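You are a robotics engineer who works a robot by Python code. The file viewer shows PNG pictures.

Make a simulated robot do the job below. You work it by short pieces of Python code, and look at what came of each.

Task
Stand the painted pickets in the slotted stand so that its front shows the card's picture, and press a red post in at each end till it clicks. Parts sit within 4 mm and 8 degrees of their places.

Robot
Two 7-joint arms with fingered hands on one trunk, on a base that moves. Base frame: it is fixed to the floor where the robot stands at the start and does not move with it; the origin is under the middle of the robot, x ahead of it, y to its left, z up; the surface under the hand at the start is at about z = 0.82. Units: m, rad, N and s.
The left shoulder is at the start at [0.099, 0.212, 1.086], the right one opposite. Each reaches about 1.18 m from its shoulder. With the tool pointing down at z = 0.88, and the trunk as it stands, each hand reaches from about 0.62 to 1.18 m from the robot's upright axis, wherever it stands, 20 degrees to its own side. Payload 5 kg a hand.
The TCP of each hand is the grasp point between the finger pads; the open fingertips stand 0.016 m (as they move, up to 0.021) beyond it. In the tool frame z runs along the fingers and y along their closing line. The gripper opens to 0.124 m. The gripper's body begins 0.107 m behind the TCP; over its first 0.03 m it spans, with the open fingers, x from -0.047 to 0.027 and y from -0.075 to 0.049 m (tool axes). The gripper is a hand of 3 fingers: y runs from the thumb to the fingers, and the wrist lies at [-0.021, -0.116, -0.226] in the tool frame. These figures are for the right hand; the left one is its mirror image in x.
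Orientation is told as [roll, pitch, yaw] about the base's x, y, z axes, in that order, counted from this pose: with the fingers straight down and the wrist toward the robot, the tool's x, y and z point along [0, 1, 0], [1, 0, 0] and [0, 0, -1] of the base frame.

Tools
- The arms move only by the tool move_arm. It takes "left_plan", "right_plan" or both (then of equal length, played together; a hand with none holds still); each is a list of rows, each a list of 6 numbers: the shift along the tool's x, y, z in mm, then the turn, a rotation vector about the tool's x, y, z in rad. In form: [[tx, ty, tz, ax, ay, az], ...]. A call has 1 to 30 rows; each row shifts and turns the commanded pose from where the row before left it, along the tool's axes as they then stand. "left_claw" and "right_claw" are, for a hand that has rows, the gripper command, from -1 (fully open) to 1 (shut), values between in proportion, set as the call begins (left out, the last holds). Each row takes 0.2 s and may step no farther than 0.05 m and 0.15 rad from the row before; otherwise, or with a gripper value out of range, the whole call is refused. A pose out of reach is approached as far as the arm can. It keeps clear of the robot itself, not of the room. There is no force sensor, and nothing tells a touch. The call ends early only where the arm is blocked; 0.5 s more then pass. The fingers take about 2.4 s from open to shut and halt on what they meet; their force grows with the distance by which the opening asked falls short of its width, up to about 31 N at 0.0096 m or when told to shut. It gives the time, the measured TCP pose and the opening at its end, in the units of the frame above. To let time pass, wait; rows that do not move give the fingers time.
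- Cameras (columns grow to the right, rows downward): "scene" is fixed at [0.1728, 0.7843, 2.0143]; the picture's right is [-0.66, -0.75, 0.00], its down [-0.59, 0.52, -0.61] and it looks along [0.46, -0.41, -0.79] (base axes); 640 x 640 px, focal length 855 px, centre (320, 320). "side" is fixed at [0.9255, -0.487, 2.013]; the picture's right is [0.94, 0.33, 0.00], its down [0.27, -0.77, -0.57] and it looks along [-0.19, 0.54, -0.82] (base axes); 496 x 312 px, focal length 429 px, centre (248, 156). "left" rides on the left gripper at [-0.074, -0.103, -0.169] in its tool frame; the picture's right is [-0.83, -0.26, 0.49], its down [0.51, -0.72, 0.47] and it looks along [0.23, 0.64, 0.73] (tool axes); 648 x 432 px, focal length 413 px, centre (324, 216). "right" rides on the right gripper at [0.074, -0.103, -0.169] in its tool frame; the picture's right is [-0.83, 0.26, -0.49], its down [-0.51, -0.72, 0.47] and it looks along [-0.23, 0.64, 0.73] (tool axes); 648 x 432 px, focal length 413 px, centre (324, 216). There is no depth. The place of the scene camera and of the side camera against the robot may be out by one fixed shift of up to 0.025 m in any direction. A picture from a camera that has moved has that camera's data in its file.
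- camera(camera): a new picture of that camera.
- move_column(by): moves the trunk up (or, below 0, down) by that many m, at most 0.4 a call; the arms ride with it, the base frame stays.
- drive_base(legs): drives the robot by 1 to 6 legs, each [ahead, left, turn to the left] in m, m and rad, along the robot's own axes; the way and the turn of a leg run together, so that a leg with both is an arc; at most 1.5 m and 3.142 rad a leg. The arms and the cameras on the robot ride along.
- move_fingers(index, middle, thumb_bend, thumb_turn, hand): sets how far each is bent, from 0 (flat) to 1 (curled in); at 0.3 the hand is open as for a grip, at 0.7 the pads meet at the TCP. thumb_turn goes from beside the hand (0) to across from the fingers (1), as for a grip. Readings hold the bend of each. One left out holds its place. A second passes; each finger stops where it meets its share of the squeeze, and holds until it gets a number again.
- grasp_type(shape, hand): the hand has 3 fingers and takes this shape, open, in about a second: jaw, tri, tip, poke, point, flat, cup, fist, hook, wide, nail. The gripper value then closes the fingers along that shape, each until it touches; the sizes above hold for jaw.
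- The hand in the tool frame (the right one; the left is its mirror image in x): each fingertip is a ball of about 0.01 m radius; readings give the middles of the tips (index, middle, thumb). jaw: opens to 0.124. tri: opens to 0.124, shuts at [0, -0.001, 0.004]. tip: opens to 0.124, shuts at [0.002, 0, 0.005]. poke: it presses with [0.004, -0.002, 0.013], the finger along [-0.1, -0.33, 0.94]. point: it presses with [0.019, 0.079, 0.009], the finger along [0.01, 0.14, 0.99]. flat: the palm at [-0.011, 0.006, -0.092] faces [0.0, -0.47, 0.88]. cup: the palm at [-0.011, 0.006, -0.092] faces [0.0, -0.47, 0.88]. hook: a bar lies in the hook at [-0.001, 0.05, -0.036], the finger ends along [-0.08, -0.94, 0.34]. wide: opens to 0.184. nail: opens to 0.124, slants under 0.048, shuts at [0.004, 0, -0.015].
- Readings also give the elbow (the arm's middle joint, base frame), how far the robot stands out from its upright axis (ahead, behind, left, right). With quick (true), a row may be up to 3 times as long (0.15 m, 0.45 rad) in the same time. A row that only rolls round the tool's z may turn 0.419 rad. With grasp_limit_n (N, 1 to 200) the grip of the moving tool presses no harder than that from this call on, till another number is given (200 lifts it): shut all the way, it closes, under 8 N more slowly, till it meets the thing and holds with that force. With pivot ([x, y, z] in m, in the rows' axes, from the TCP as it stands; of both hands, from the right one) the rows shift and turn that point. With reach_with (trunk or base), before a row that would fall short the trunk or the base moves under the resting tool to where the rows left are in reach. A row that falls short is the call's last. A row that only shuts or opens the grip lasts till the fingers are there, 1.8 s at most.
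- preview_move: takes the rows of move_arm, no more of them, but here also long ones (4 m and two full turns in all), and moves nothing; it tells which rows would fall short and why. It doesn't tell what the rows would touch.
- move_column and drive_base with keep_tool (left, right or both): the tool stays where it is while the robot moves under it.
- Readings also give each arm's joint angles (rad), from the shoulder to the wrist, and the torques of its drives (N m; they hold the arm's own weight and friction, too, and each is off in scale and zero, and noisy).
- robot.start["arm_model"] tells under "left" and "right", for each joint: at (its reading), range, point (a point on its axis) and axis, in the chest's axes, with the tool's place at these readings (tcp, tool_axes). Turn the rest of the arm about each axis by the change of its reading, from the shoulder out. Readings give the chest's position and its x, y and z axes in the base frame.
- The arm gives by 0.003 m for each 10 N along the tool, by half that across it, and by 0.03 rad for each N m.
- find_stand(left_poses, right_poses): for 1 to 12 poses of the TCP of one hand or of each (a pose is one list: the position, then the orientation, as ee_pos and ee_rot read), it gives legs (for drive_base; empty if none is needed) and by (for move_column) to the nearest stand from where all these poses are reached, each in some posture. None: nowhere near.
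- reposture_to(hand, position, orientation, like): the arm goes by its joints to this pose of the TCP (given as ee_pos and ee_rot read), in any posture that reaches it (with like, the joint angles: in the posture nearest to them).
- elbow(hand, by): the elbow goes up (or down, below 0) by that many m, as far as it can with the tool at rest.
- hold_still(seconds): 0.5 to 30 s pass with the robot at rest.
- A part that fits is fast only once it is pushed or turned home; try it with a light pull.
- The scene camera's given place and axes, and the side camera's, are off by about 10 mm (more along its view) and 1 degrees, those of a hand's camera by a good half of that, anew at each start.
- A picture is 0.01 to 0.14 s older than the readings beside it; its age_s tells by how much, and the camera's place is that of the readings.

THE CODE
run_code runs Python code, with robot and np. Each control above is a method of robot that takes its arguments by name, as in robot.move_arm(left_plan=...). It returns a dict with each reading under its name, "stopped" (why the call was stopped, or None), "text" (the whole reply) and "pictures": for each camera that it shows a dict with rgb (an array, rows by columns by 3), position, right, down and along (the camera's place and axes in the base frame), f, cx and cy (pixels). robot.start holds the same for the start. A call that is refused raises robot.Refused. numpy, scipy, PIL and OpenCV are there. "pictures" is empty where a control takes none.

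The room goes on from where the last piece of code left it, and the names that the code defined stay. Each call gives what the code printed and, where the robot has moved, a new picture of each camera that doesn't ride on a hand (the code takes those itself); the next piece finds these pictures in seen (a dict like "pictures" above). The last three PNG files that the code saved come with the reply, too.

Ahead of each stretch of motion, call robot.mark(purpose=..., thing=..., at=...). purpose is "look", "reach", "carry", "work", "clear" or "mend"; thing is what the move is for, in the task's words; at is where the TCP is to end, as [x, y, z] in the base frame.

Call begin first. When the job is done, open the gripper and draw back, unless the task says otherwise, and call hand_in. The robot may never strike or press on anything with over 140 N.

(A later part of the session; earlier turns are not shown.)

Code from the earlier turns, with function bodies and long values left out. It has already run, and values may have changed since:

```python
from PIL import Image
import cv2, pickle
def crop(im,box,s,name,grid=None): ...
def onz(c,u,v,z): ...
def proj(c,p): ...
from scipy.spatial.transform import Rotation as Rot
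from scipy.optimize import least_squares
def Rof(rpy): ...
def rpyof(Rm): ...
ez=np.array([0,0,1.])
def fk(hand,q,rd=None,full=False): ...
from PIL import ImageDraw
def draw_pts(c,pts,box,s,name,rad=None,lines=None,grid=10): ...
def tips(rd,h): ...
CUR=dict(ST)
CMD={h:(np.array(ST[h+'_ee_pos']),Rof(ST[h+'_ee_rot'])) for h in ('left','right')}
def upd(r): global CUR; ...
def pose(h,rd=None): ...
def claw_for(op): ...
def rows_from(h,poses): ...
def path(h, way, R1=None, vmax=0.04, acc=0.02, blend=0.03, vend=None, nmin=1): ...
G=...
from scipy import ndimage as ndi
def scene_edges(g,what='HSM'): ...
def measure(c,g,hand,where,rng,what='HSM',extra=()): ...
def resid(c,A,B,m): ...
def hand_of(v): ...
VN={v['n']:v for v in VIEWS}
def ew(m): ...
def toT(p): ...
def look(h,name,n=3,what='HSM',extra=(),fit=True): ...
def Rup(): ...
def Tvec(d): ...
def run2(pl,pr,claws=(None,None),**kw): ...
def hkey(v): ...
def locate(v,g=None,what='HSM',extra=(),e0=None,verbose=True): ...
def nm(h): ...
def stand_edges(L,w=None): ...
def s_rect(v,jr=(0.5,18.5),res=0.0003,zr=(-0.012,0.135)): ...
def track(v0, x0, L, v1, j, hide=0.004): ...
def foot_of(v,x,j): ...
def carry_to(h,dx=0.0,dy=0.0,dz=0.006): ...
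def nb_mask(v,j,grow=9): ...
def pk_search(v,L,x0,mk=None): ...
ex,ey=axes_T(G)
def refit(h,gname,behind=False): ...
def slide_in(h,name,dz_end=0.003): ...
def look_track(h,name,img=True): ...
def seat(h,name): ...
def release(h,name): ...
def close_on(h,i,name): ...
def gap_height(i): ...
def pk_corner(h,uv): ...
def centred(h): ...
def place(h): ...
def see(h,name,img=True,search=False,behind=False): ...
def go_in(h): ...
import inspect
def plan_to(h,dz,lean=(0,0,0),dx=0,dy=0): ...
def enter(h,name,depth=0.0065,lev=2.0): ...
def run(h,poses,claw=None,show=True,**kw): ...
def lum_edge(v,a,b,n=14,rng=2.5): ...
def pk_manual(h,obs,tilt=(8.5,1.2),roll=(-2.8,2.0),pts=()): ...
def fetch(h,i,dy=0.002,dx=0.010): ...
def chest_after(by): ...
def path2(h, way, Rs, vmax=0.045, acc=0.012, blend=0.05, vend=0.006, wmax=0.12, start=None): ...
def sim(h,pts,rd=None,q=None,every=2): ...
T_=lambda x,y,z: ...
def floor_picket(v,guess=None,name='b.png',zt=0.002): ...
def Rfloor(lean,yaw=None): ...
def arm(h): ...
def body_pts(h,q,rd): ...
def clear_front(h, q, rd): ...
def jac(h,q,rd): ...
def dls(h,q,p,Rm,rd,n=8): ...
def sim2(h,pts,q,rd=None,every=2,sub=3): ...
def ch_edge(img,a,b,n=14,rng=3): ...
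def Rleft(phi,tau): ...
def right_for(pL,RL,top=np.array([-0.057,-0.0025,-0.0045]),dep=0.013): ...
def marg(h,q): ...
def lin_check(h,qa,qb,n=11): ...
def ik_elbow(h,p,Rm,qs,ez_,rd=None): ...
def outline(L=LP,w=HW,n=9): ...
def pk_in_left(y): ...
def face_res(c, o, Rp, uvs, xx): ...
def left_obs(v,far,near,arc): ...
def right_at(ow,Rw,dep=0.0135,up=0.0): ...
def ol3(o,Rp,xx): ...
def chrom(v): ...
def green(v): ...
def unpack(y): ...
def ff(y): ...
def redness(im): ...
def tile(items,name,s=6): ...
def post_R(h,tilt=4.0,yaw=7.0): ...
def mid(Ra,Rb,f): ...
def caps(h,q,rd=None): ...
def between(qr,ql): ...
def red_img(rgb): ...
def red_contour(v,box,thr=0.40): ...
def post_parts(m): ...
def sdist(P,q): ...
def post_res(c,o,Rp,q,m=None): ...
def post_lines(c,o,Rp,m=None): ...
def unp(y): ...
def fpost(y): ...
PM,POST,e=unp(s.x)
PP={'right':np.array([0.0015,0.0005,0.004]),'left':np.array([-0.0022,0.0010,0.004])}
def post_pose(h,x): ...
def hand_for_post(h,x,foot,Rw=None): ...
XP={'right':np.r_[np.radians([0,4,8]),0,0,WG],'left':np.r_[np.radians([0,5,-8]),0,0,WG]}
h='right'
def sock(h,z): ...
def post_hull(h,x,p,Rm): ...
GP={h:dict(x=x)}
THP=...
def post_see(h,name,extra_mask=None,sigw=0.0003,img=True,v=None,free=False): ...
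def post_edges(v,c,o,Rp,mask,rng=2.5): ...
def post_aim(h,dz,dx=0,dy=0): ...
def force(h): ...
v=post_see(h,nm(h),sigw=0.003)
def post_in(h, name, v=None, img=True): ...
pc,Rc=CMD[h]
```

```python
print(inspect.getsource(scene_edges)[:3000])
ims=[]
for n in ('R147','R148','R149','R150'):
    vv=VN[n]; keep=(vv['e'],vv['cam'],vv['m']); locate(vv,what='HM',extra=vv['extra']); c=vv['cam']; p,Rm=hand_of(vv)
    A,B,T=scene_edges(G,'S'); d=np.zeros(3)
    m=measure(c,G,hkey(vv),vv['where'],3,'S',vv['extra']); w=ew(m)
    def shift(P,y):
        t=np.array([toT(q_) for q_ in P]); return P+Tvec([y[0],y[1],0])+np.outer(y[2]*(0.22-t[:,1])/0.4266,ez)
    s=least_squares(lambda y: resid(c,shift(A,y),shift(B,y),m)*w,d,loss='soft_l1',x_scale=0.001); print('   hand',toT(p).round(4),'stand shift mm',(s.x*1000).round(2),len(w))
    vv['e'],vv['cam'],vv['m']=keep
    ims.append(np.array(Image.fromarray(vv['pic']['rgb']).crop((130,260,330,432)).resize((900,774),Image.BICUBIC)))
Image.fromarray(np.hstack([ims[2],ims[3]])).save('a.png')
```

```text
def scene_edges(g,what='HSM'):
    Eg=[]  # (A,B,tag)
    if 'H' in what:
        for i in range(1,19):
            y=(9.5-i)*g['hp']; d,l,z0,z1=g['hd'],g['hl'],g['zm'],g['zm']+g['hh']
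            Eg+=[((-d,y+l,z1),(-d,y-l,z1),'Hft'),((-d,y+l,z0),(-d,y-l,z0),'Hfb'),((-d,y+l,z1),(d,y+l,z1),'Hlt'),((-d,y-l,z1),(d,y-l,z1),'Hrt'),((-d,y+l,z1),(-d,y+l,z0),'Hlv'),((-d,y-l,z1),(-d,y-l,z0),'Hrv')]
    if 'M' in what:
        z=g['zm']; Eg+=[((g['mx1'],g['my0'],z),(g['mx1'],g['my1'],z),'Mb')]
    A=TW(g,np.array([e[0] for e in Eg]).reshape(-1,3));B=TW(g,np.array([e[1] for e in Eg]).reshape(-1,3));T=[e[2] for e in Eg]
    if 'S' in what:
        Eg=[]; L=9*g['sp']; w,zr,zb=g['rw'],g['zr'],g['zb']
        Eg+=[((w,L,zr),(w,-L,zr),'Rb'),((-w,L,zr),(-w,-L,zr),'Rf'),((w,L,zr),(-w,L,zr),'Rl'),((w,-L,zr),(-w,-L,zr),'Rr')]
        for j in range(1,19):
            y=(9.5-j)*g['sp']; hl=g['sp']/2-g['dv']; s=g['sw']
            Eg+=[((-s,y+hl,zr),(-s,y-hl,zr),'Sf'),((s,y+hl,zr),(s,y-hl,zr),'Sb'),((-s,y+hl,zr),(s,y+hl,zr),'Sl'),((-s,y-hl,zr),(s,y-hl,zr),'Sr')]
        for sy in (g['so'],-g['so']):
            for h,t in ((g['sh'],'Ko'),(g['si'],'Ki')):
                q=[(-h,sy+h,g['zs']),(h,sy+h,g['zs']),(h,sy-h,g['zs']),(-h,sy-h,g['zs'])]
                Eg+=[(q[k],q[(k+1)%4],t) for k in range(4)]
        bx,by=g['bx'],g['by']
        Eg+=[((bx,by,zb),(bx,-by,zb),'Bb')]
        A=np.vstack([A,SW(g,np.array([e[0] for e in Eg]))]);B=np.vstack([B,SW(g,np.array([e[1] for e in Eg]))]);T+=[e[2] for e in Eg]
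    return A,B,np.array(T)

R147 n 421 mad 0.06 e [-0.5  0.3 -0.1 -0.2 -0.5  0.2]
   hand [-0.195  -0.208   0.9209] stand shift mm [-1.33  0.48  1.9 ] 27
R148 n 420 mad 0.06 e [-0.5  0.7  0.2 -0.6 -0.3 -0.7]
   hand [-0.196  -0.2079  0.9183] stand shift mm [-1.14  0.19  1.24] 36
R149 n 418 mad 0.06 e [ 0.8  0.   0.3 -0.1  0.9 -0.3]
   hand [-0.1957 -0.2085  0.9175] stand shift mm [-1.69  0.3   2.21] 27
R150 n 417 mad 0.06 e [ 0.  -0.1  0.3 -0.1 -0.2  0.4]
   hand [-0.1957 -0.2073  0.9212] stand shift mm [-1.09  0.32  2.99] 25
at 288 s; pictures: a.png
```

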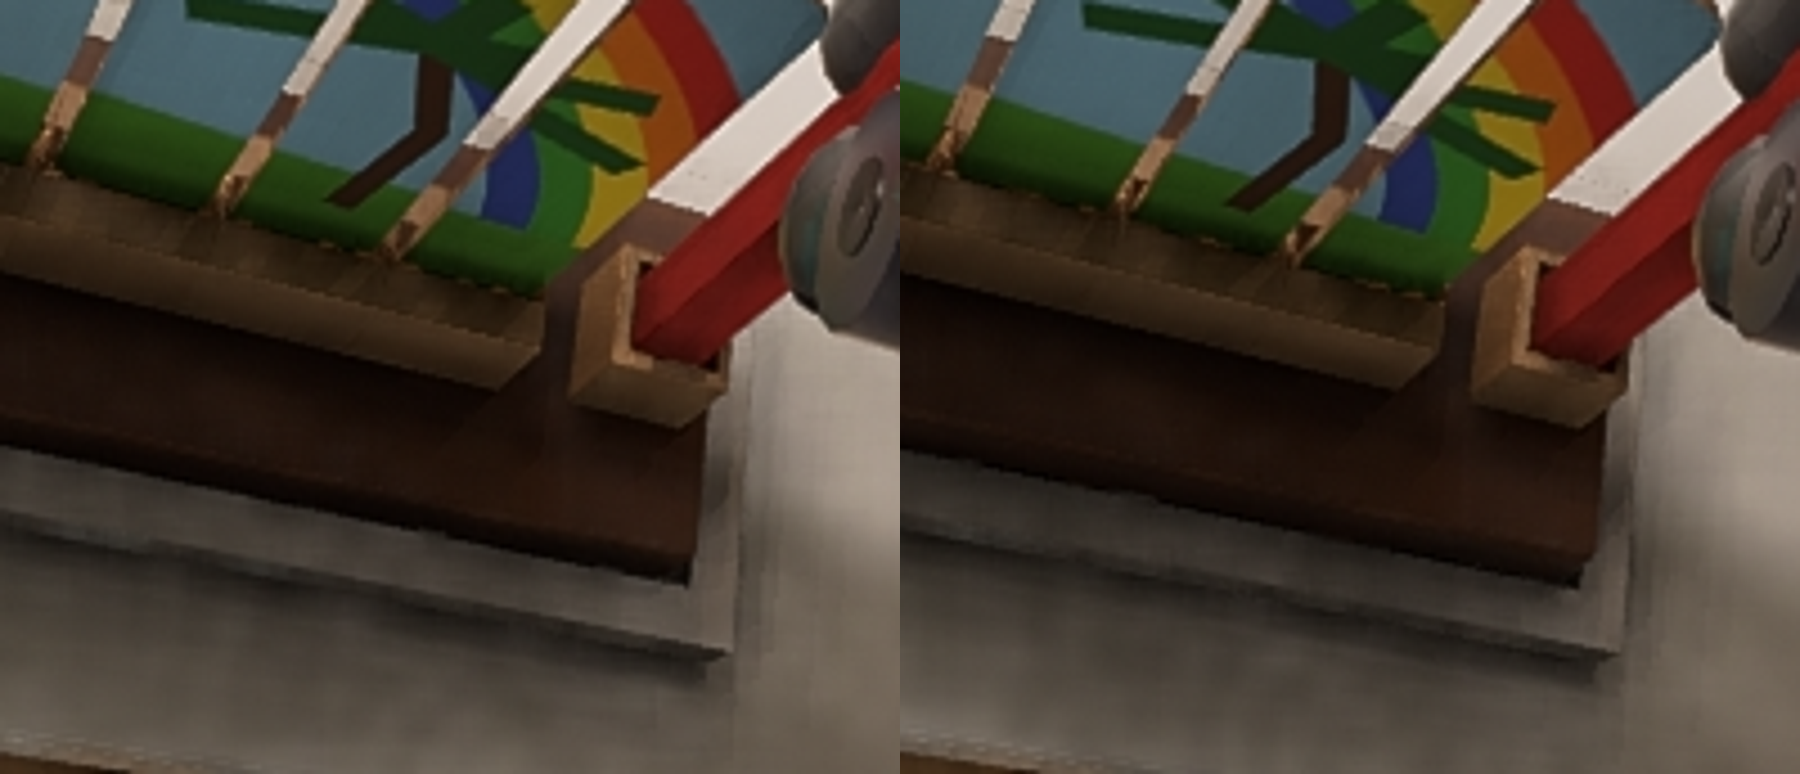

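```python
def patch_shift(va,vb,box,mask=None):
    x0,y0,x1,y1=box; A=cv2.GaussianBlur(va['pic']['rgb'].astype(np.float32),(0,0),0.8); B=cv2.GaussianBlur(vb['pic']['rgb'].astype(np.float32),(0,0),0.8)
    Y,X=np.mgrid[y0:y1,x0:x1]; a=A[y0:y1,x0:x1].reshape(-1,3)
    def f(y):
        b=np.stack([ndi.map_coordinates(B[...,k],[Y.ravel()+y[1],X.ravel()+y[0]],order=3) for k in range(3)],1); return ((b*y[2]+y[3])-a).ravel()/3
    best=min(((np.abs(f([dx,dy,1,0])).mean(),dx,dy) for dx in range(-5,6) for dy in range(-5,7)))
    return least_squares(f,[best[1],best[2],1,0],loss='soft_l1').x[:2]
def camHM(vv):
    keep=(vv['e'],vv['cam'],vv['m']); locate(vv,what='HM',extra=vv['extra'],verbose=False); c=vv['cam']; vv['e'],vv['cam'],vv['m']=keep; return c
def rise(va,vb,items):
    ca,cb=camHM(va),camHM(vb)
    for nme,box,z in items:
        uv=np.array([(box[0]+box[2]-1)/2,(box[1]+box[3]-1)/2]); P=onz(ca,*uv,z); d=patch_shift(va,vb,box); st=proj(cb,P)-uv; up=(proj(cb,P+ez*0.001)-proj(cb,P)); r_=d-st
        print('%-8s'%nme,'seen',d.round(2),'if at rest',st.round(2),'per mm up',up.round(2),'-> rise mm %.1f'%(r_@up/(up@up)),'across px %.2f'%((r_[0]*up[1]-r_[1]*up[0])/np.linalg.norm(up)))
items=[('tray',(278,392,298,412),0.834),('socket',(255,332,268,352),0.848),('rail',(232,322,254,350),0.848),('palm',(212,272,238,310),0.885),('picket',(278,246,306,262),0.937),('knob',(346,255,361,274),0.940)]
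rise(VN['R149'],VN['R150'],items); print(); rise(VN['R148'],VN['R149'],items)
```

```text
tray     seen [-2.06  0.5 ] if at rest [-1.65  0.51] per mm up [ 0.73 -0.4 ] -> rise mm -0.4 across px 0.21
socket   seen [ 0. -0.] if at rest [-1.04  1.45] per mm up [ 0.67 -0.56] -> rise mm 2.0 across px 0.43
rail     seen [-0.34  0.43] if at rest [-0.78  1.53] per mm up [ 0.63 -0.59] -> rise mm 1.2 across px 0.50
palm     seen [-0.28  0.78] if at rest [-0.42  3.06] per mm up [ 0.67 -0.82] -> rise mm 1.8 across px 1.33
picket   seen [-1.01  2.15] if at rest [-1.35  5.39] per mm up [ 1.04 -1.1 ] -> rise mm 1.7 across px 1.98
knob     seen [0.18 1.75] if at rest [-2.23  5.02] per mm up [ 1.19 -1.  ] -> rise mm 2.5 across px 0.96

tray     seen [0.05 0.31] if at rest [-0.01  0.65] per mm up [ 0.74 -0.42] -> rise mm 0.3 across px 0.26
socket   seen [0.08 0.28] if at rest [-0.24  0.26] per mm up [ 0.68 -0.59] -> rise mm 0.3 across px -0.22
rail     seen [0.01 0.14] if at rest [-0.34  0.23] per mm up [ 0.63 -0.62] -> rise mm 0.3 across px -0.18
palm     seen [ 0.   -0.06] if at rest [-0.62 -0.33] per mm up [ 0.67 -0.86] -> rise mm 0.2 across px -0.65
picket   seen [ 0.07 -0.72] if at rest [-0.62 -1.15] per mm up [ 1.05 -1.16] -> rise mm 0.1 across px -0.80
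knob     seen [ 0.04 -0.99] if at rest [-0.25 -1.02] per mm up [ 1.21 -1.05] -> rise mm 0.1 across px -0.22
at 288 s; pictures: none, as the robot has not moved
```

```python
ims=[]
for n,hh,box in (('R141','right',(296,332,332,372)),('R143','right',(108,266,160,324)),('L119','left',(308,352,344,392)),('R139','right',(286,340,322,380))):
    vv=VN[n]; c=vv['cam']; s_=500/(box[2]-box[0]); im=(255*(vv['pic']['rgb']/255.)**0.55).astype(np.uint8); crop(im,box,s_,'t.png',5); a=Image.open('t.png').copy(); d=ImageDraw.Draw(a)
    for dep,col in ((0.015,(0,255,0)),(0.018,(255,0,255))):
        uv=proj(c,np.array([sock(hh,G['zs']-dep)+Tvec([dx*0.0048,dy*0.0048,0]) for dx,dy in ((1,1),(1,-1),(-1,-1),(-1,1),(1,1))])); d.line([((u_-box[0]+.5)*s_,(w_-box[1]+.5)*s_) for u_,w_ in uv],fill=col)
    uv=proj(c,np.array([sock(hh,G['zs'])+Tvec([dx*G['si'],dy*G['si'],0]) for dx,dy in ((1,1),(1,-1),(-1,-1),(-1,1),(1,1))])); d.line([((u_-box[0]+.5)*s_,(w_-box[1]+.5)*s_) for u_,w_ in uv],fill=(0,255,255))
    ims.append(np.array(a)[:550,:495])
Image.fromarray(np.hstack(ims)).save('a.png')
```

```text
at 288 s; pictures: t.png, a.png
```

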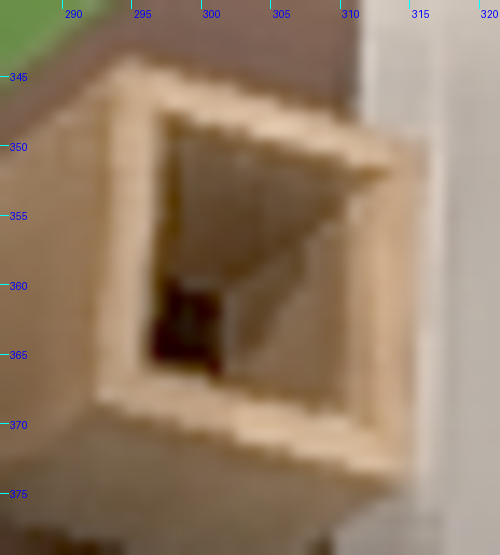

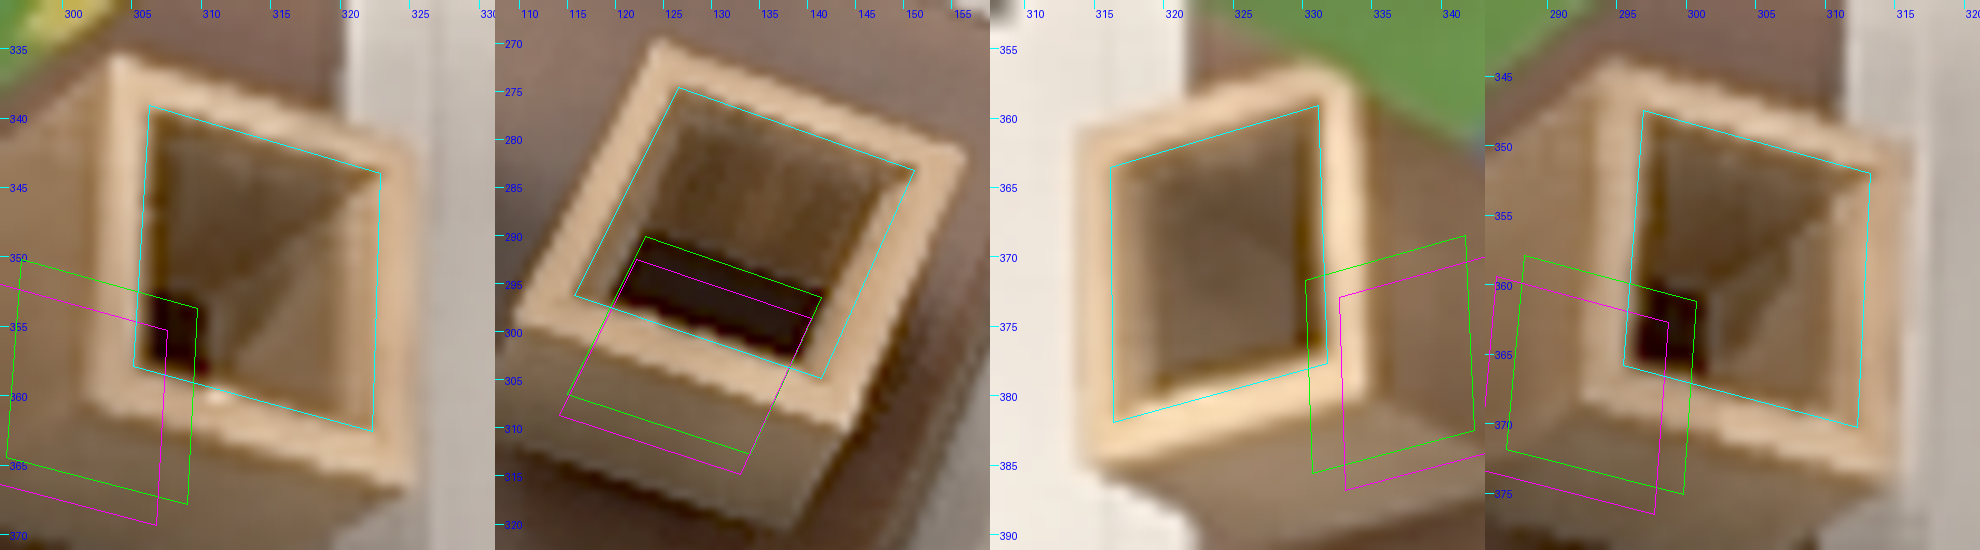

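```python
h='right'; pc,Rc=CMD[h]
robot.mark(purpose='clear',thing='red post, right end',at=[0.68,-0.37,1.03])
run(h,[(pc-ez*0.002+ex*0.0003,Rc),(pc-ez*0.0042+ex*0.0005,Rc)],show=False); print(force(h))
run(h,[CMD[h]],claw=claw_for(0.026),show=False)
v=look(h,nm(h),fit=False); v['extra']=[post_hull(h,GP[h]['x0'],v['p0'],v['R0'])]; locate(v,extra=v['extra']); post_in(h,None,v=v)
rise(VN['R149'],v,items[:5]+items[5:])
Image.fromarray(v['pic']['rgb']).crop((130,220,400,432)).resize((1350,1060),Image.BICUBIC).save('b.png')
```

```text
[-1.5  0.6  3. ]
R151 n 435 mad 0.07 e [-0.5 -0.3  0.3 -0.2 -0.9  0.5]
R151 foot depth mm -16.07 (by the hand -16.08) lean [0.5 0.3 0.1] off [0.1 0.2] hand - cmd [0.  0.5 2.7] force [-1.7  1.   1.7] tips [0.0016, 0.0236, 0.0051] [-0.0002, -0.024, 0.0038]
tray     seen [-1.    2.15] if at rest [-0.34  2.45] per mm up [ 0.74 -0.4 ] -> rise mm -0.5 across px 0.58
socket   seen [-0.04  1.08] if at rest [0.04 2.77] per mm up [ 0.68 -0.57] -> rise mm 1.2 across px 1.34
rail     seen [-0.31  1.84] if at rest [0.12 2.81] per mm up [ 0.64 -0.59] -> rise mm 0.4 across px 1.01
palm     seen [0.04 0.71] if at rest [0.45 3.96] per mm up [ 0.68 -0.82] -> rise mm 2.1 across px 2.38
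picket   seen [-0.61  4.52] if at rest [0.67 5.95] per mm up [ 1.06 -1.11] -> rise mm 0.1 across px 1.92
knob     seen [1.04 6.23] if at rest [0.48 5.71] per mm up [ 1.22 -1.01] -> rise mm 0.1 across px -0.76
at 291 s; pictures: scene, side, a.png, b.png
```

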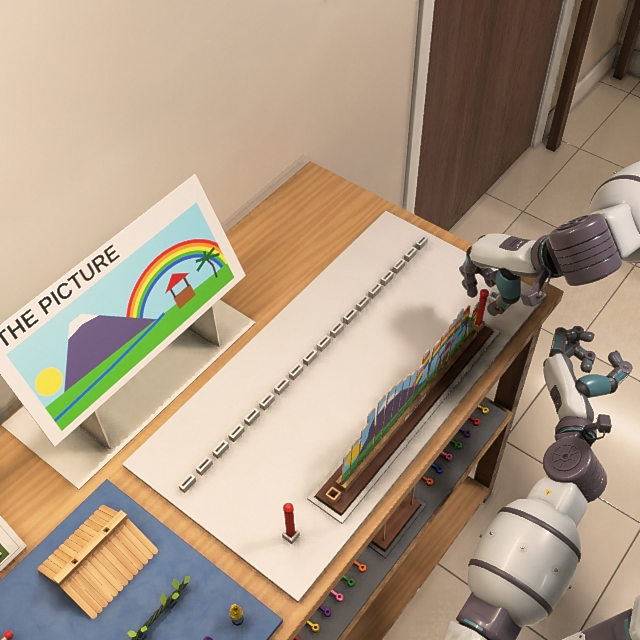

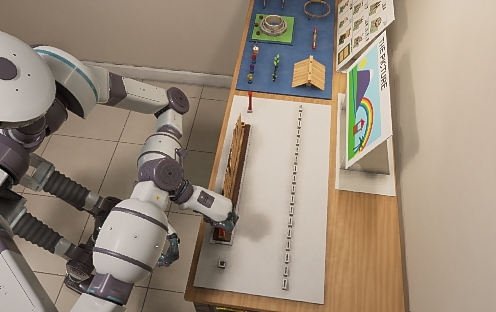

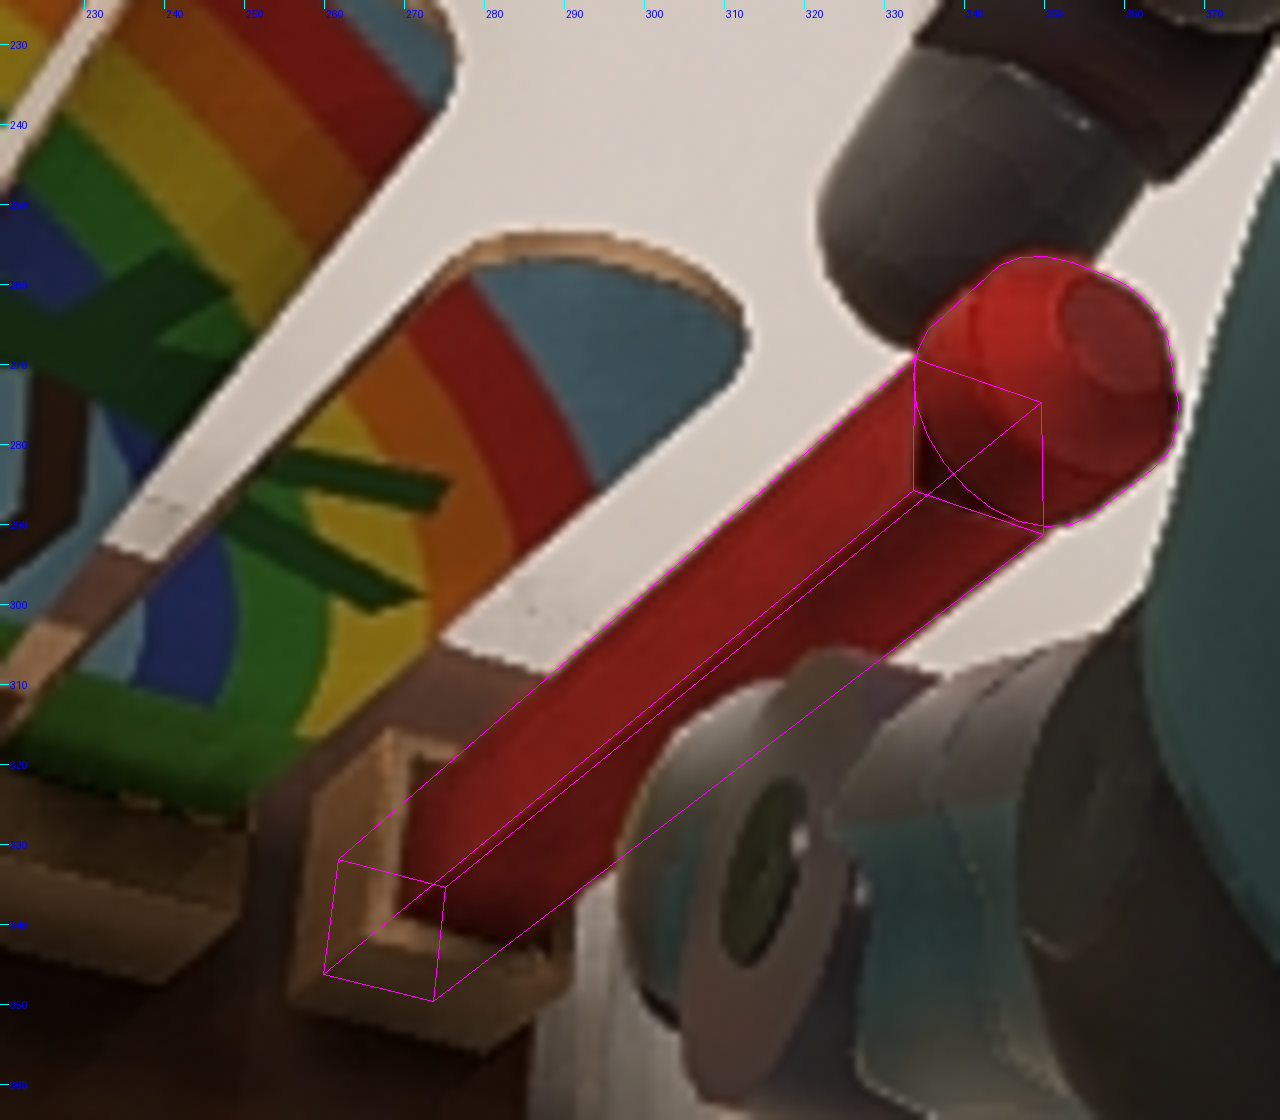

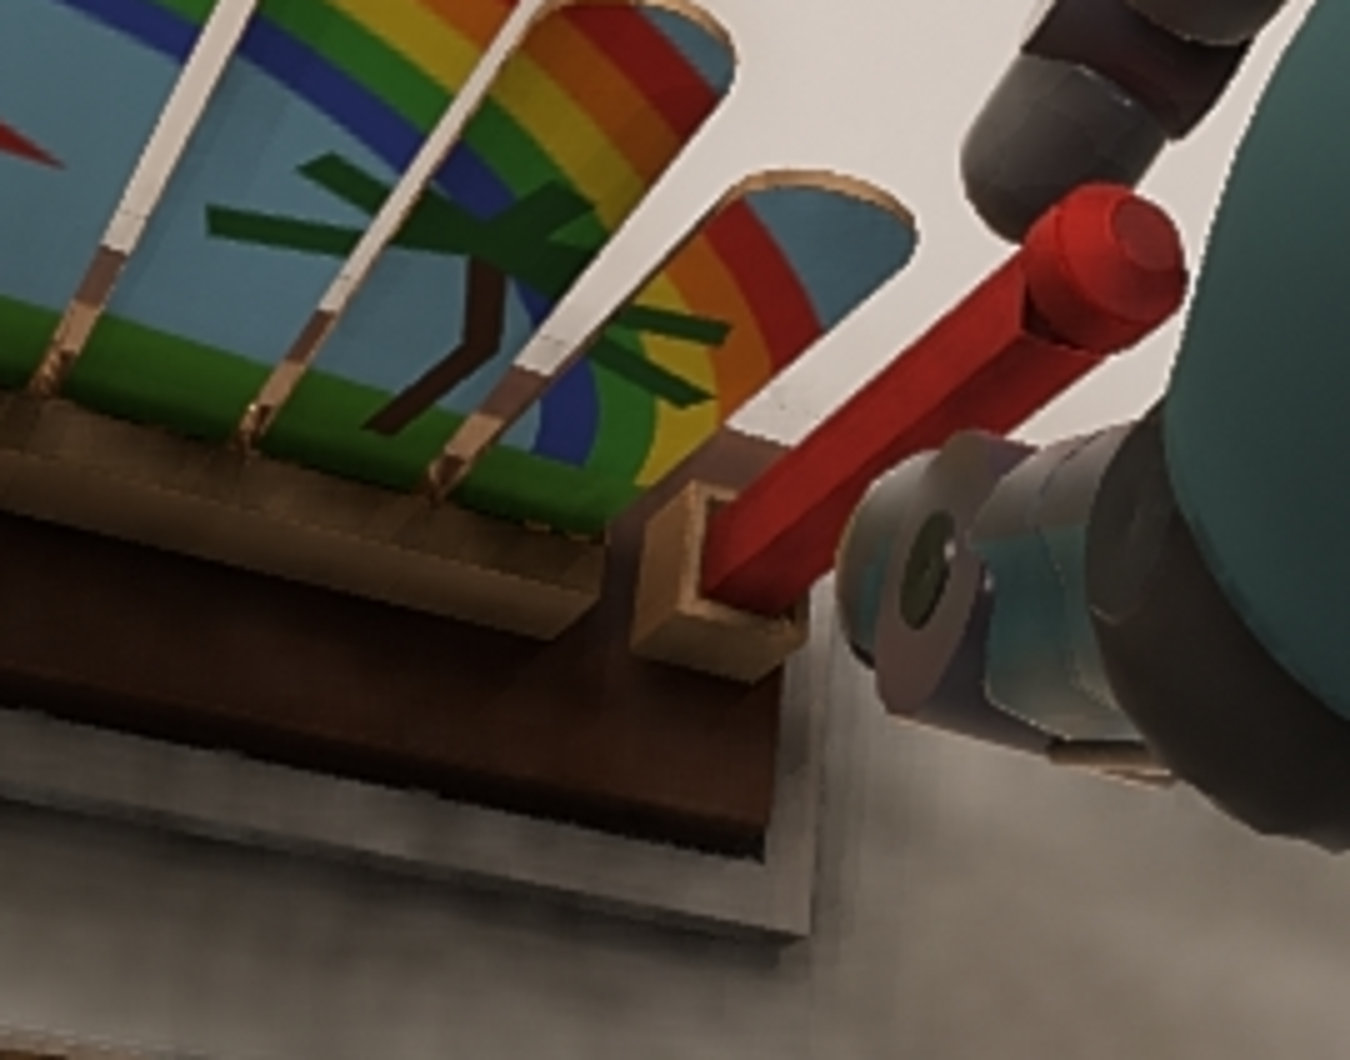

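```python
WRL=np.array([0.021,-0.116,-0.226])
pgL,RgL=hand_for_post('left',XP['left'],POST['L'][0]); print(toT(pgL),rpyof(RgL))
pl0,Rl0=CMD['left']; qLn=np.array(CUR['left_joint angles']); qRn=np.array(CUR['right_joint angles'])
def via_wrist(ws,Rs): return [T_(*w)-R_@WRL for w,R_ in zip(ws,Rs)]
def row_clear(h,q):
    res={}
    for k,c,r_ in caps(h,q):
        t=toT(c); d1=np.hypot(max(-0.266-t[0],0),max(t[2]-0.83,0)); d2=np.linalg.norm([max(abs(t[0]+0.195)-0.005,0),max(abs(t[1])-0.19,0),max(t[2]-0.985,0)]); d3=np.linalg.norm([t[0]+0.18,t[1]-0.289,max(t[2]-0.93,0)])
        res[k]=round(min(d1,d2,d3)-r_,3)
    k=min(res,key=res.get); return k,float(res[k])
top=pgL+ez*0.085
cands={}
Rs=[mid(Rl0,RgL,0.05),mid(Rl0,RgL,0.25),mid(Rl0,RgL,0.62),RgL]
cands['front']=(via_wrist([(-0.425,-0.125,0.94),(-0.365,-0.085,1.11),(-0.315,0.08,1.24)],Rs[:3])+[top],Rs)
Rs=[mid(Rl0,Rfloor(0,-1.38),0.5),mid(Rl0,Rfloor(0,-1.38),0.85),Rof([0,-0.02,-1.0]),RgL]
cands['left']=(via_wrist([(-0.42,0.14,0.80),(-0.405,0.31,0.92),(-0.385,0.34,1.21)],Rs[:3])+[top],Rs)
for nme,(way,Rs) in cands.items():
    pts=path2('left',way,Rs,blend=0.1,vmax=0.048,wmax=0.14,acc=0.012); print(nme,len(pts)); q=qLn.copy()
    for k,pp in enumerate(pts):
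        q=sim2('left',[pp],q,every=0)
        if k%2==0: print('  ',k,toT(pp[0]).round(2),'elbow',toT(fk('left',q,CUR,True)[2][3]).round(2),q.round(2),row_clear('left',q))
    print(robot.preview_move(left_plan=rows_from('left',pts[:30]))['text'][:200])
```

```text
[-0.1818  0.2911  0.9077] [ 0.016  -0.1066  0.3751]
front 22
   0 [-0.38 -0.32  0.84] elbow [-0.49  0.35  0.74] [ 1.09  0.69 -1.15  2.35 -0.36 -0.5   2.58] ('idx', 0.036)
   2 [-0.36 -0.34  0.89] elbow [-0.43  0.33  0.77] [ 1.28  0.65 -1.19  2.38 -0.18 -0.65  2.54] ('idx', 0.05)
   4 [-0.32 -0.35  0.97] elbow [-0.34  0.31  0.87] [ 1.61  0.66 -1.21  2.41  0.18 -0.87  2.47] ('fore1.0', 0.006)
   6 [-0.27 -0.29  1.03] elbow [-0.32  0.36  0.99] [ 1.9   0.79 -1.2   2.4   0.6  -0.96  2.33] ('idx', 0.056)
   8 [-0.24 -0.21  1.05] elbow [-0.35  0.42  1.06] [ 2.09  0.94 -1.21  2.39  0.94 -1.06  2.1 ] ('tip', 0.054)
   10 [-0.21 -0.12  1.05] elbow [-0.4   0.46  1.09] [ 2.2   1.08 -1.22  2.36  1.16 -1.16  1.85] ('tip', 0.053)
   12 [-0.19 -0.03  1.05] elbow [-0.44  0.5   1.11] [ 2.26  1.2  -1.22  2.33  1.27 -1.28  1.63] ('tip', 0.052)
   14 [-0.19  0.06  1.04] elbow [-0.5   0.53  1.1 ] [ 2.28  1.33 -1.23  2.32  1.29 -1.36  1.45] ('tip', 0.038)
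   16 [-0.19  0.15  1.02] elbow [-0.55  0.56  1.1 ] [ 2.27  1.46 -1.25  2.31  1.26 -1.41  1.27] ('tip', 0.02)
   18 [-0.18  0.24  1.  ] elbow [-0.6   0.58  1.09] [ 2.25  1.56 -1.27  2.29  1.19 -1.43  1.1 ] ('tip', 0.033)
   20 [-0.18  0.29  0.99] elbow [-0.62  0.58  1.09] [ 2.24  1.62 -1.29  2.28  1.13 -1.43  1.02] ('tip', 0.049)
left hand would fall short: row 7, 8, 9, 10 (row 7: the arm would meet the other arm; short by 0.042 m and 0.087 rad; another posture of the arm reaches the last pose; with reach_with the robot looks 
left 31
   0 [-0.39 -0.31  0.83] elbow [-0.5   0.37  0.74] [ 1.06  0.72 -1.14  2.34 -0.39 -0.44  2.58] ('idx', 0.04)
   2 [-0.4  -0.27  0.8 ] elbow [-0.5   0.42  0.79] [ 1.11  0.86 -1.19  2.36 -0.39 -0.32  2.53] ('idx', 0.049)
   4 [-0.42 -0.21  0.76] elbow [-0.5   0.48  0.86] [ 1.22  1.05 -1.31  2.36 -0.41 -0.13  2.42] ('idx', 0.066)
   6 [-0.44 -0.14  0.73] elbow [-0.5   0.51  0.94] [ 1.41  1.2  -1.52  2.36 -0.48  0.02  2.31] ('fore0.0', 0.078)
   8 [-0.45 -0.07  0.71] elbow [-0.51  0.54  1.01] [ 1.76  1.33 -1.87  2.38 -0.66  0.14  2.31] ('fore0.0', 0.07)
   10 [-0.45  0.02  0.71] elbow [-0.59  0.57  1.05] [ 1.95  1.53 -1.97  2.39 -0.93  0.4   2.36] ('fore0.0', 0.066)
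   12 [-0.44  0.11  0.73] elbow [-0.67  0.59  1.08] [ 2.02  1.71 -1.89  2.4  -1.06  0.68  2.27] ('fore0.0', 0.082)
   14 [-0.42  0.17  0.79] elbow [-0.73  0.59  1.09] [ 2.1   1.85 -1.73  2.42 -1.09  0.88  2.32] ('idx', 0.112)
   16 [-0.39  0.19  0.88] elbow [-0.75  0.59  1.09] [ 2.19  1.89 -1.53  2.42 -1.06  1.04  2.48] ('tip', 0.115)
   18 [-0.35  0.22  0.96] elbow [-0.73  0.59  1.08] [ 2.26  1.83 -1.36  2.34 -1.07  1.18  2.63] ('idx', 0.11)
   20 [-0.32  0.23  0.98] elbow [-0.73  0.59  1.09] [ 2.26  1.84 -1.3   2.33 -1.22  1.14  2.91] ('idx', 0.083)
   22 [-0.29  0.25  0.99] elbow [-0.72  0.59  1.09] [ 2.21  1.82 -1.24  2.33 -1.41  1.12  3.  ] ('idx', 0.065)
   24 [-0.25  0.26  0.99] elbow [-0.7   0.59  1.1 ] [ 2.17  1.77 -1.2   2.32 -1.63  1.16  3.  ] ('idx', 0.056)
   26 [-0.22  0.28  0.99] elbow [-0.65  0.59  1.09] [ 2.27  1.67 -1.28  2.28 -1.84  1.31  3.  ] ('tip', 0.063)
   28 [-0.19  0.29  0.99] elbow [-0.61  0.58  1.09] [ 2.36  1.59 -1.37  2.24 -1.97  1.43  3.  ] ('tip', 0.074)
   30 [-0.18  0.29  0.99] elbow [-0.6   0.58  1.1 ] [ 2.36  1.56 -1.37  2.22 -2.    1.46  3.  ] ('tip', 0.079)
every row is in reach
left fingertips at the last pose, as now bent (base frame): [[0.623, 0.491, 1.01], [0.584, 0.493, 1.049], [0.569, 0.472, 1.006]]
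at 291 s; pictures: scene, side
```

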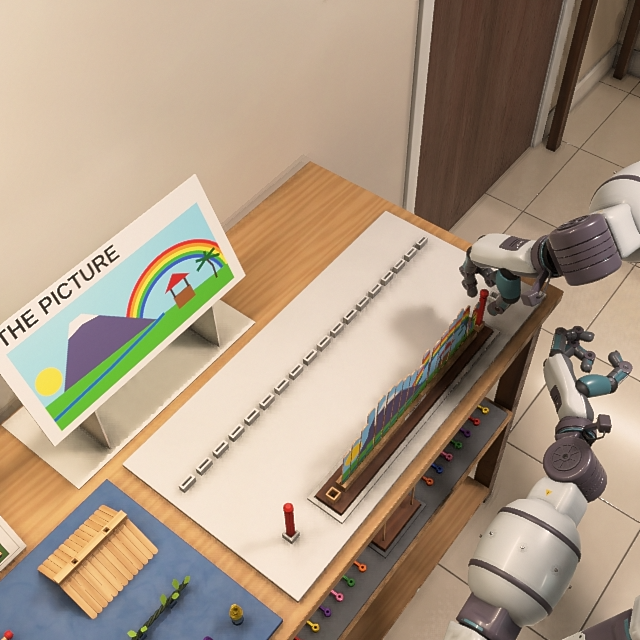

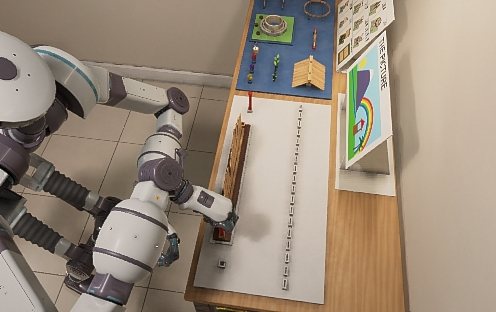

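```python
def evalp(way,Rs,show=False,blend=0.1):
    pts=path2('left',way,Rs,blend=blend,vmax=0.048,wmax=0.14,acc=0.012); q=qLn.copy(); worst=(None,9); j4=0; qs=[]
    for k,pp in enumerate(pts):
        q=sim2('left',[pp],q,every=0,sub=2); c=row_clear('left',q); j4=max(j4,q[3]); qs.append(q)
        if k>1 and c[1]<worst[1]: worst=(c[0]+str(k),c[1])
        if show: print('  ',k,toT(pp[0]).round(2),'elbow',toT(fk('left',q,CUR,True)[2][3]).round(2),q.round(2),c)
    return pts,qs,worst,round(j4,2)
top=pgL+ez*0.10
for w1 in ((-0.405,-0.035,0.90),(-0.395,0.0,0.90),(-0.385,0.02,0.91)):
  for w2 in ((-0.345,0.02,1.10),(-0.335,0.08,1.08)):
    for fr in ((0.05,0.15,0.55),(0.0,0.05,0.5)):
        Rs=[mid(Rl0,RgL,f) for f in fr]+[RgL]; way=via_wrist([w1,w2,(-0.315,0.16,1.25)],Rs[:3])+[top]
        pts,qs,worst,j4=evalp(way,Rs); print(w1,w2,fr,len(pts),worst,j4,qs[-1].round(2))
```

```text
(-0.405, -0.035, 0.9) (-0.345, 0.02, 1.1) (0.05, 0.15, 0.55) 21 ('idx5', 0.014) 2.46 [ 2.38  1.61 -1.39  2.26  1.15 -1.46  1.  ]
(-0.405, -0.035, 0.9) (-0.345, 0.02, 1.1) (0.0, 0.05, 0.5) 22 ('idx5', 0.028) 2.46 [ 2.44  1.61 -1.45  2.26  1.15 -1.46  1.  ]
(-0.405, -0.035, 0.9) (-0.335, 0.08, 1.08) (0.05, 0.15, 0.55) 21 ('idx5', 0.007) 2.46 [ 2.41  1.61 -1.42  2.26  1.15 -1.46  1.  ]
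(-0.405, -0.035, 0.9) (-0.335, 0.08, 1.08) (0.0, 0.05, 0.5) 22 ('idx5', 0.019) 2.46 [ 2.51  1.61 -1.51  2.26  1.15 -1.46  1.  ]
(-0.395, 0.0, 0.9) (-0.345, 0.02, 1.1) (0.05, 0.15, 0.55) 21 ('idx5', 0.01) 2.46 [ 2.4   1.61 -1.41  2.26  1.15 -1.46  1.  ]
(-0.395, 0.0, 0.9) (-0.345, 0.02, 1.1) (0.0, 0.05, 0.5) 22 ('idx5', 0.022) 2.46 [ 2.47  1.61 -1.48  2.26  1.15 -1.46  1.  ]
(-0.395, 0.0, 0.9) (-0.335, 0.08, 1.08) (0.05, 0.15, 0.55) 21 ('idx6', 0.005) 2.46 [ 2.44  1.61 -1.45  2.26  1.15 -1.46  1.  ]
(-0.395, 0.0, 0.9) (-0.335, 0.08, 1.08) (0.0, 0.05, 0.5) 22 ('idx5', 0.016) 2.46 [ 2.54  1.61 -1.54  2.26  1.15 -1.47  0.99]
(-0.385, 0.02, 0.91) (-0.345, 0.02, 1.1) (0.05, 0.15, 0.55) 21 ('idx5', 0.008) 2.46 [ 2.42  1.61 -1.43  2.26  1.15 -1.46  1.  ]
(-0.385, 0.02, 0.91) (-0.345, 0.02, 1.1) (0.0, 0.05, 0.5) 22 ('idx5', 0.018) 2.45 [ 2.49  1.61 -1.49  2.26  1.15 -1.46  1.  ]
(-0.385, 0.02, 0.91) (-0.335, 0.08, 1.08) (0.05, 0.15, 0.55) 21 ('idx6', 0.003) 2.45 [ 2.46  1.61 -1.46  2.26  1.15 -1.46  1.  ]
(-0.385, 0.02, 0.91) (-0.335, 0.08, 1.08) (0.0, 0.05, 0.5) 22 ('idx5', 0.014) 2.45 [ 2.56  1.61 -1.56  2.26  1.15 -1.47  0.99]
at 291 s; pictures: none, as the robot has not moved
```

```python
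best=[]
for w1 in ((-0.41,-0.04,0.92),(-0.40,-0.01,0.92)):
  for w2 in ((-0.35,0.01,1.13),(-0.345,0.05,1.15)):
    for ph,ta in ((-98,-5),(-104,-10)):
        Ra=Rleft(np.radians(ph),np.radians(ta)); Rs=[Ra,mid(Ra,RgL,0.1),mid(Ra,RgL,0.6),RgL]; way=via_wrist([w1,w2,(-0.32,0.18,1.27)],Rs[:3])+[top]
        pts,qs,worst,j4=evalp(way,Rs); print(w1,w2,ph,ta,len(pts),worst,j4,qs[-1].round(2)); best.append((worst[1],way,Rs))
_,wayL,RsL=max(best,key=lambda b:b[0]); ptsL,qsL,_,_=evalp(wayL,RsL,show=True)
```

```text
(-0.41, -0.04, 0.92) (-0.35, 0.01, 1.13) -98 -5 23 ('tip18', 0.039) 2.47 [ 2.67  1.61 -1.67  2.26  1.14 -1.47  0.99]
(-0.41, -0.04, 0.92) (-0.35, 0.01, 1.13) -104 -10 24 ('tip19', 0.039) 2.47 [ 2.94  1.61 -1.93  2.26  1.14 -1.48  0.99]
(-0.41, -0.04, 0.92) (-0.345, 0.05, 1.15) -98 -5 23 ('tip18', 0.039) 2.48 [ 2.74  1.61 -1.74  2.26  1.14 -1.47  0.99]
(-0.41, -0.04, 0.92) (-0.345, 0.05, 1.15) -104 -10 24 ('idx10', 0.037) 2.49 [ 2.94  1.61 -1.93  2.26  1.14 -1.48  0.99]
(-0.4, -0.01, 0.92) (-0.35, 0.01, 1.13) -98 -5 23 ('tip18', 0.039) 2.47 [ 2.72  1.61 -1.72  2.26  1.14 -1.47  0.99]
(-0.4, -0.01, 0.92) (-0.35, 0.01, 1.13) -104 -10 24 ('tip19', 0.039) 2.47 [ 2.94  1.61 -1.93  2.26  1.14 -1.48  0.99]
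(-0.4, -0.01, 0.92) (-0.345, 0.05, 1.15) -98 -5 23 ('tip18', 0.039) 2.48 [ 2.8   1.61 -1.8   2.26  1.14 -1.48  0.99]
(-0.4, -0.01, 0.92) (-0.345, 0.05, 1.15) -104 -10 24 ('tip19', 0.039) 2.49 [ 2.94  1.61 -1.93  2.26  1.14 -1.48  0.99]
   0 [-0.38 -0.32  0.84] elbow [-0.5   0.36  0.74] [ 1.07  0.7  -1.13  2.35 -0.36 -0.46  2.6 ] ('idx', 0.038)
   1 [-0.38 -0.31  0.86] elbow [-0.48  0.37  0.75] [ 1.12  0.73 -1.13  2.37 -0.31 -0.46  2.61] ('idx', 0.041)
   2 [-0.38 -0.3   0.9 ] elbow [-0.46  0.38  0.78] [ 1.2   0.76 -1.13  2.4  -0.23 -0.44  2.63] ('idx', 0.056)
   3 [-0.37 -0.29  0.94] elbow [-0.44  0.39  0.81] [ 1.3   0.81 -1.12  2.43 -0.13 -0.41  2.66] ('fore0.4', 0.071)
   4 [-0.36 -0.28  0.98] elbow [-0.41  0.4   0.86] [ 1.43  0.85 -1.13  2.45 -0.   -0.41  2.68] ('fore1.0', 0.069)
   5 [-0.34 -0.27  1.03] elbow [-0.39  0.41  0.91] [ 1.61  0.91 -1.17  2.47  0.15 -0.46  2.68] ('fore1.0', 0.07)
   6 [-0.33 -0.26  1.07] elbow [-0.38  0.43  0.97] [ 1.79  0.96 -1.21  2.47  0.32 -0.47  2.65] ('idx', 0.079)
   7 [-0.31 -0.23  1.1 ] elbow [-0.39  0.46  1.03] [ 1.97  1.05 -1.27  2.45  0.51 -0.42  2.59] ('palm2', 0.097)
   8 [-0.29 -0.2   1.11] elbow [-0.41  0.48  1.08] [ 2.19  1.13 -1.41  2.44  0.77 -0.41  2.43] ('idx', 0.112)
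   9 [-0.28 -0.17  1.12] elbow [-0.44  0.5   1.12] [ 2.4   1.19 -1.54  2.42  1.07 -0.46  2.18] ('idx', 0.121)
   10 [-0.26 -0.13  1.12] elbow [-0.47  0.52  1.14] [ 2.52  1.25 -1.6   2.4   1.31 -0.55  1.93] ('idx', 0.124)
   11 [-0.25 -0.09  1.11] elbow [-0.49  0.53  1.14] [ 2.58  1.3  -1.61  2.37  1.46 -0.68  1.74] ('tip', 0.116)
   12 [-0.24 -0.05  1.11] elbow [-0.51  0.54  1.14] [ 2.63  1.34 -1.61  2.35  1.54 -0.82  1.61] ('tip', 0.108)
   13 [-0.22 -0.01  1.1 ] elbow [-0.52  0.55  1.14] [ 2.66  1.37 -1.6   2.32  1.56 -0.96  1.51] ('tip', 0.1)
   14 [-0.21  0.03  1.09] elbow [-0.53  0.55  1.14] [ 2.69  1.39 -1.61  2.3   1.55 -1.08  1.43] ('tip', 0.09)
   15 [-0.21  0.07  1.08] elbow [-0.55  0.56  1.13] [ 2.7   1.43 -1.61  2.28  1.52 -1.18  1.35] ('tip', 0.079)
   16 [-0.2   0.12  1.07] elbow [-0.56  0.56  1.12] [ 2.71  1.47 -1.62  2.28  1.48 -1.26  1.27] ('tip', 0.066)
   17 [-0.2   0.16  1.05] elbow [-0.58  0.57  1.11] [ 2.71  1.5  -1.63  2.27  1.41 -1.33  1.2 ] ('tip', 0.052)
   18 [-0.19  0.2   1.04] elbow [-0.59  0.57  1.1 ] [ 2.7   1.54 -1.64  2.27  1.34 -1.39  1.13] ('tip', 0.039)
   19 [-0.19  0.24  1.02] elbow [-0.6   0.58  1.1 ] [ 2.69  1.57 -1.65  2.27  1.26 -1.43  1.07] ('tip', 0.048)
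   20 [-0.18  0.27  1.02] elbow [-0.61  0.58  1.09] [ 2.68  1.59 -1.66  2.27  1.2  -1.46  1.03] ('tip', 0.064)
   21 [-0.18  0.29  1.01] elbow [-0.62  0.58  1.09] [ 2.67  1.61 -1.67  2.27  1.16 -1.47  1.  ] ('tip', 0.065)
   22 [-0.18  0.29  1.01] elbow [-0.62  0.58  1.09] [ 2.67  1.61 -1.67  2.26  1.14 -1.47  0.99] ('tip', 0.063)
at 291 s; pictures: none, as the robot has not moved
```

```python
r=upd(robot.grasp_type(shape='tip',hand='left'))
p0,Rr0=CMD['right']; park=np.array([0.68,-0.39,1.04])
ptsR=path('right',[p0+ez*0.075,park],Rof([0,-0.15,-0.1]),vmax=0.045,acc=0.012,blend=0.035,vend=0.008)
q=qRn.copy(); mb=[]
for pp in ptsR: q=sim2('right',[pp],q,every=0); mb.append(between(q,qLn)[0])
print(len(ptsR),min(mb),[between(q,ql)[0] for ql in qsL[2:12]])
robot.mark(purpose='clear',thing='red post, right end',at=[float(q_) for q_ in park])
r=run2([CMD['left']],ptsR,claws=(claw_for(0.027),None)); print('out of reach' in r['text'],r['left_opening']); arm('right'); arm('left')
```

```text
14 0.125 [0.292, 0.266, 0.241, 0.223, 0.214, 0.227, 0.253, 0.283, 0.323, 0.365]
t 295.0 rows 14 stopped None [array([ 0. , -1.3, -0.1]), array([1. , 1.7, 1.5])]
False 0.0281
right [ 2.115  1.375 -1.077  2.166  1.178 -1.4    0.864] elbow [-0.763 -0.783  1.091] wrist [-0.411 -0.564  1.247]
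left [ 1.045  0.695 -1.134  2.34  -0.394 -0.466  2.594] elbow [-0.505  0.357  0.735] wrist [-0.458 -0.077  0.809]
at 295 s; pictures: scene, side
```

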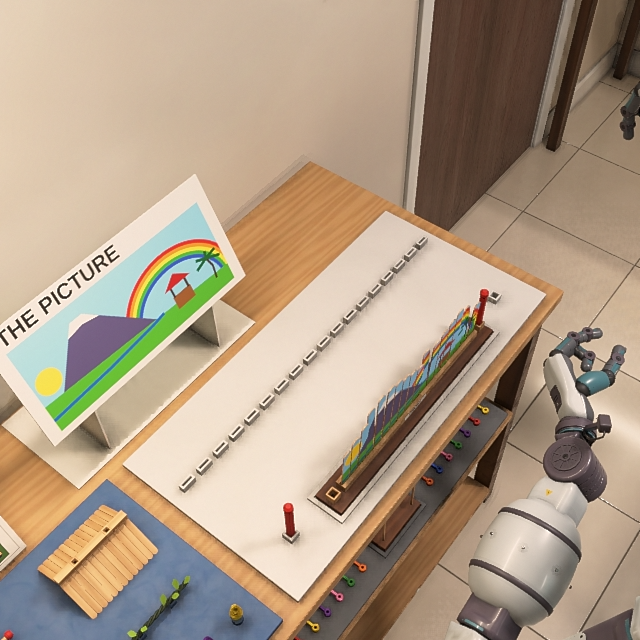

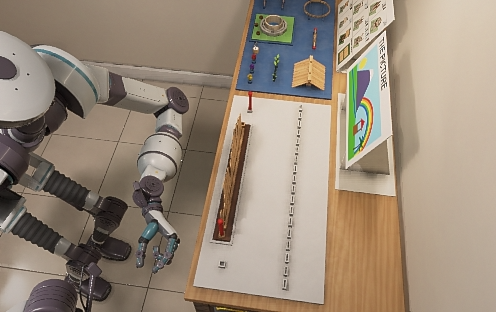

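```python
h='left'; pg=pgL-Tvec([0.0,-0.0005,0.0015])
pts=path2(h,wayL[:3]+[pg+ez*0.105,pg],RsL+[RsL[-1]],blend=[0.1,0.1,0.1,0.045],vmax=0.048,wmax=0.14,acc=0.011,vend=0.004); print(len(pts))
q=qLn.copy(); cl=[]
for pp in pts: q=sim2(h,[pp],q,every=0); cl.append(row_clear(h,q))
print(cl); print([toT(p).round(3) for p,_ in pts[-9:]])
assert min(c[1] for c in cl[:-5])>0.02
robot.mark(purpose='reach',thing='red post, left end',at=[float(q_) for q_ in pg])
r=run(h,pts); arm(h)
v=look(h,nm(h)); p,Rm=hand_of(v); print('pinch on post mm',((toT(p+Rm@PP[h])-toT(POST['L'][0]))*1000).round(1),r['left_fingertips'])
draw_pts(v['cam'],tips(CUR,h)[[0,2]],(255,230,455,400),6,'a.png',rad=0.01,lines=post_lines(v['cam'],*POST['L']))
Image.fromarray(v['pic']['rgb']).resize((1296,864)).save('b.png')
```

```text
25
[('idx', 0.038), ('idx', 0.04), ('idx', 0.054), ('fore0.4', 0.074), ('fore0.4', 0.07), ('fore1.0', 0.071), ('idx', 0.079), ('idx', 0.097), ('idx', 0.112), ('idx', 0.121), ('tip', 0.123), ('tip', 0.114), ('tip', 0.106), ('tip', 0.098), ('tip', 0.088), ('tip', 0.076), ('tip', 0.063), ('tip', 0.048), ('tip', 0.043), ('tip', 0.061), ('tip', 0.042), ('tip', 0.006), ('tip', -0.019), ('tip', -0.021), ('tip', -0.021)]
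[array([-0.199,  0.131,  1.064]), array([-0.194,  0.176,  1.049]), array([-0.189,  0.221,  1.034]), array([-0.185,  0.264,  1.018]), array([-0.182,  0.289,  0.987]), array([-0.182,  0.292,  0.951]), array([-0.182,  0.292,  0.925]), array([-0.182,  0.292,  0.91 ]), array([-0.182,  0.292,  0.906])]
left t 300.5 rows 25 stopped None pos [0.5979 0.4883 0.9058] err mm [-1.   0.9 -0.4] rot err [-0.0001  0.0027  0.001 ] open 0.028
left [ 2.014  1.67  -1.288  2.313  0.979 -1.262  1.107] elbow [-0.645  0.586  1.092] wrist [-0.321  0.284  1.118]
L152 n 524 mad 0.18 e [-0.8 -0.9 -1.   1.9 -0.2 -0.4]
pinch on post mm [-0.5  2.2 72.7] [[-0.0018, 0.0224, 0.0054], [0.013, -0.0037, -0.0557], [-0.0003, -0.0244, 0.0031]]
at 300 s; pictures: scene, side, a.png, b.png
```

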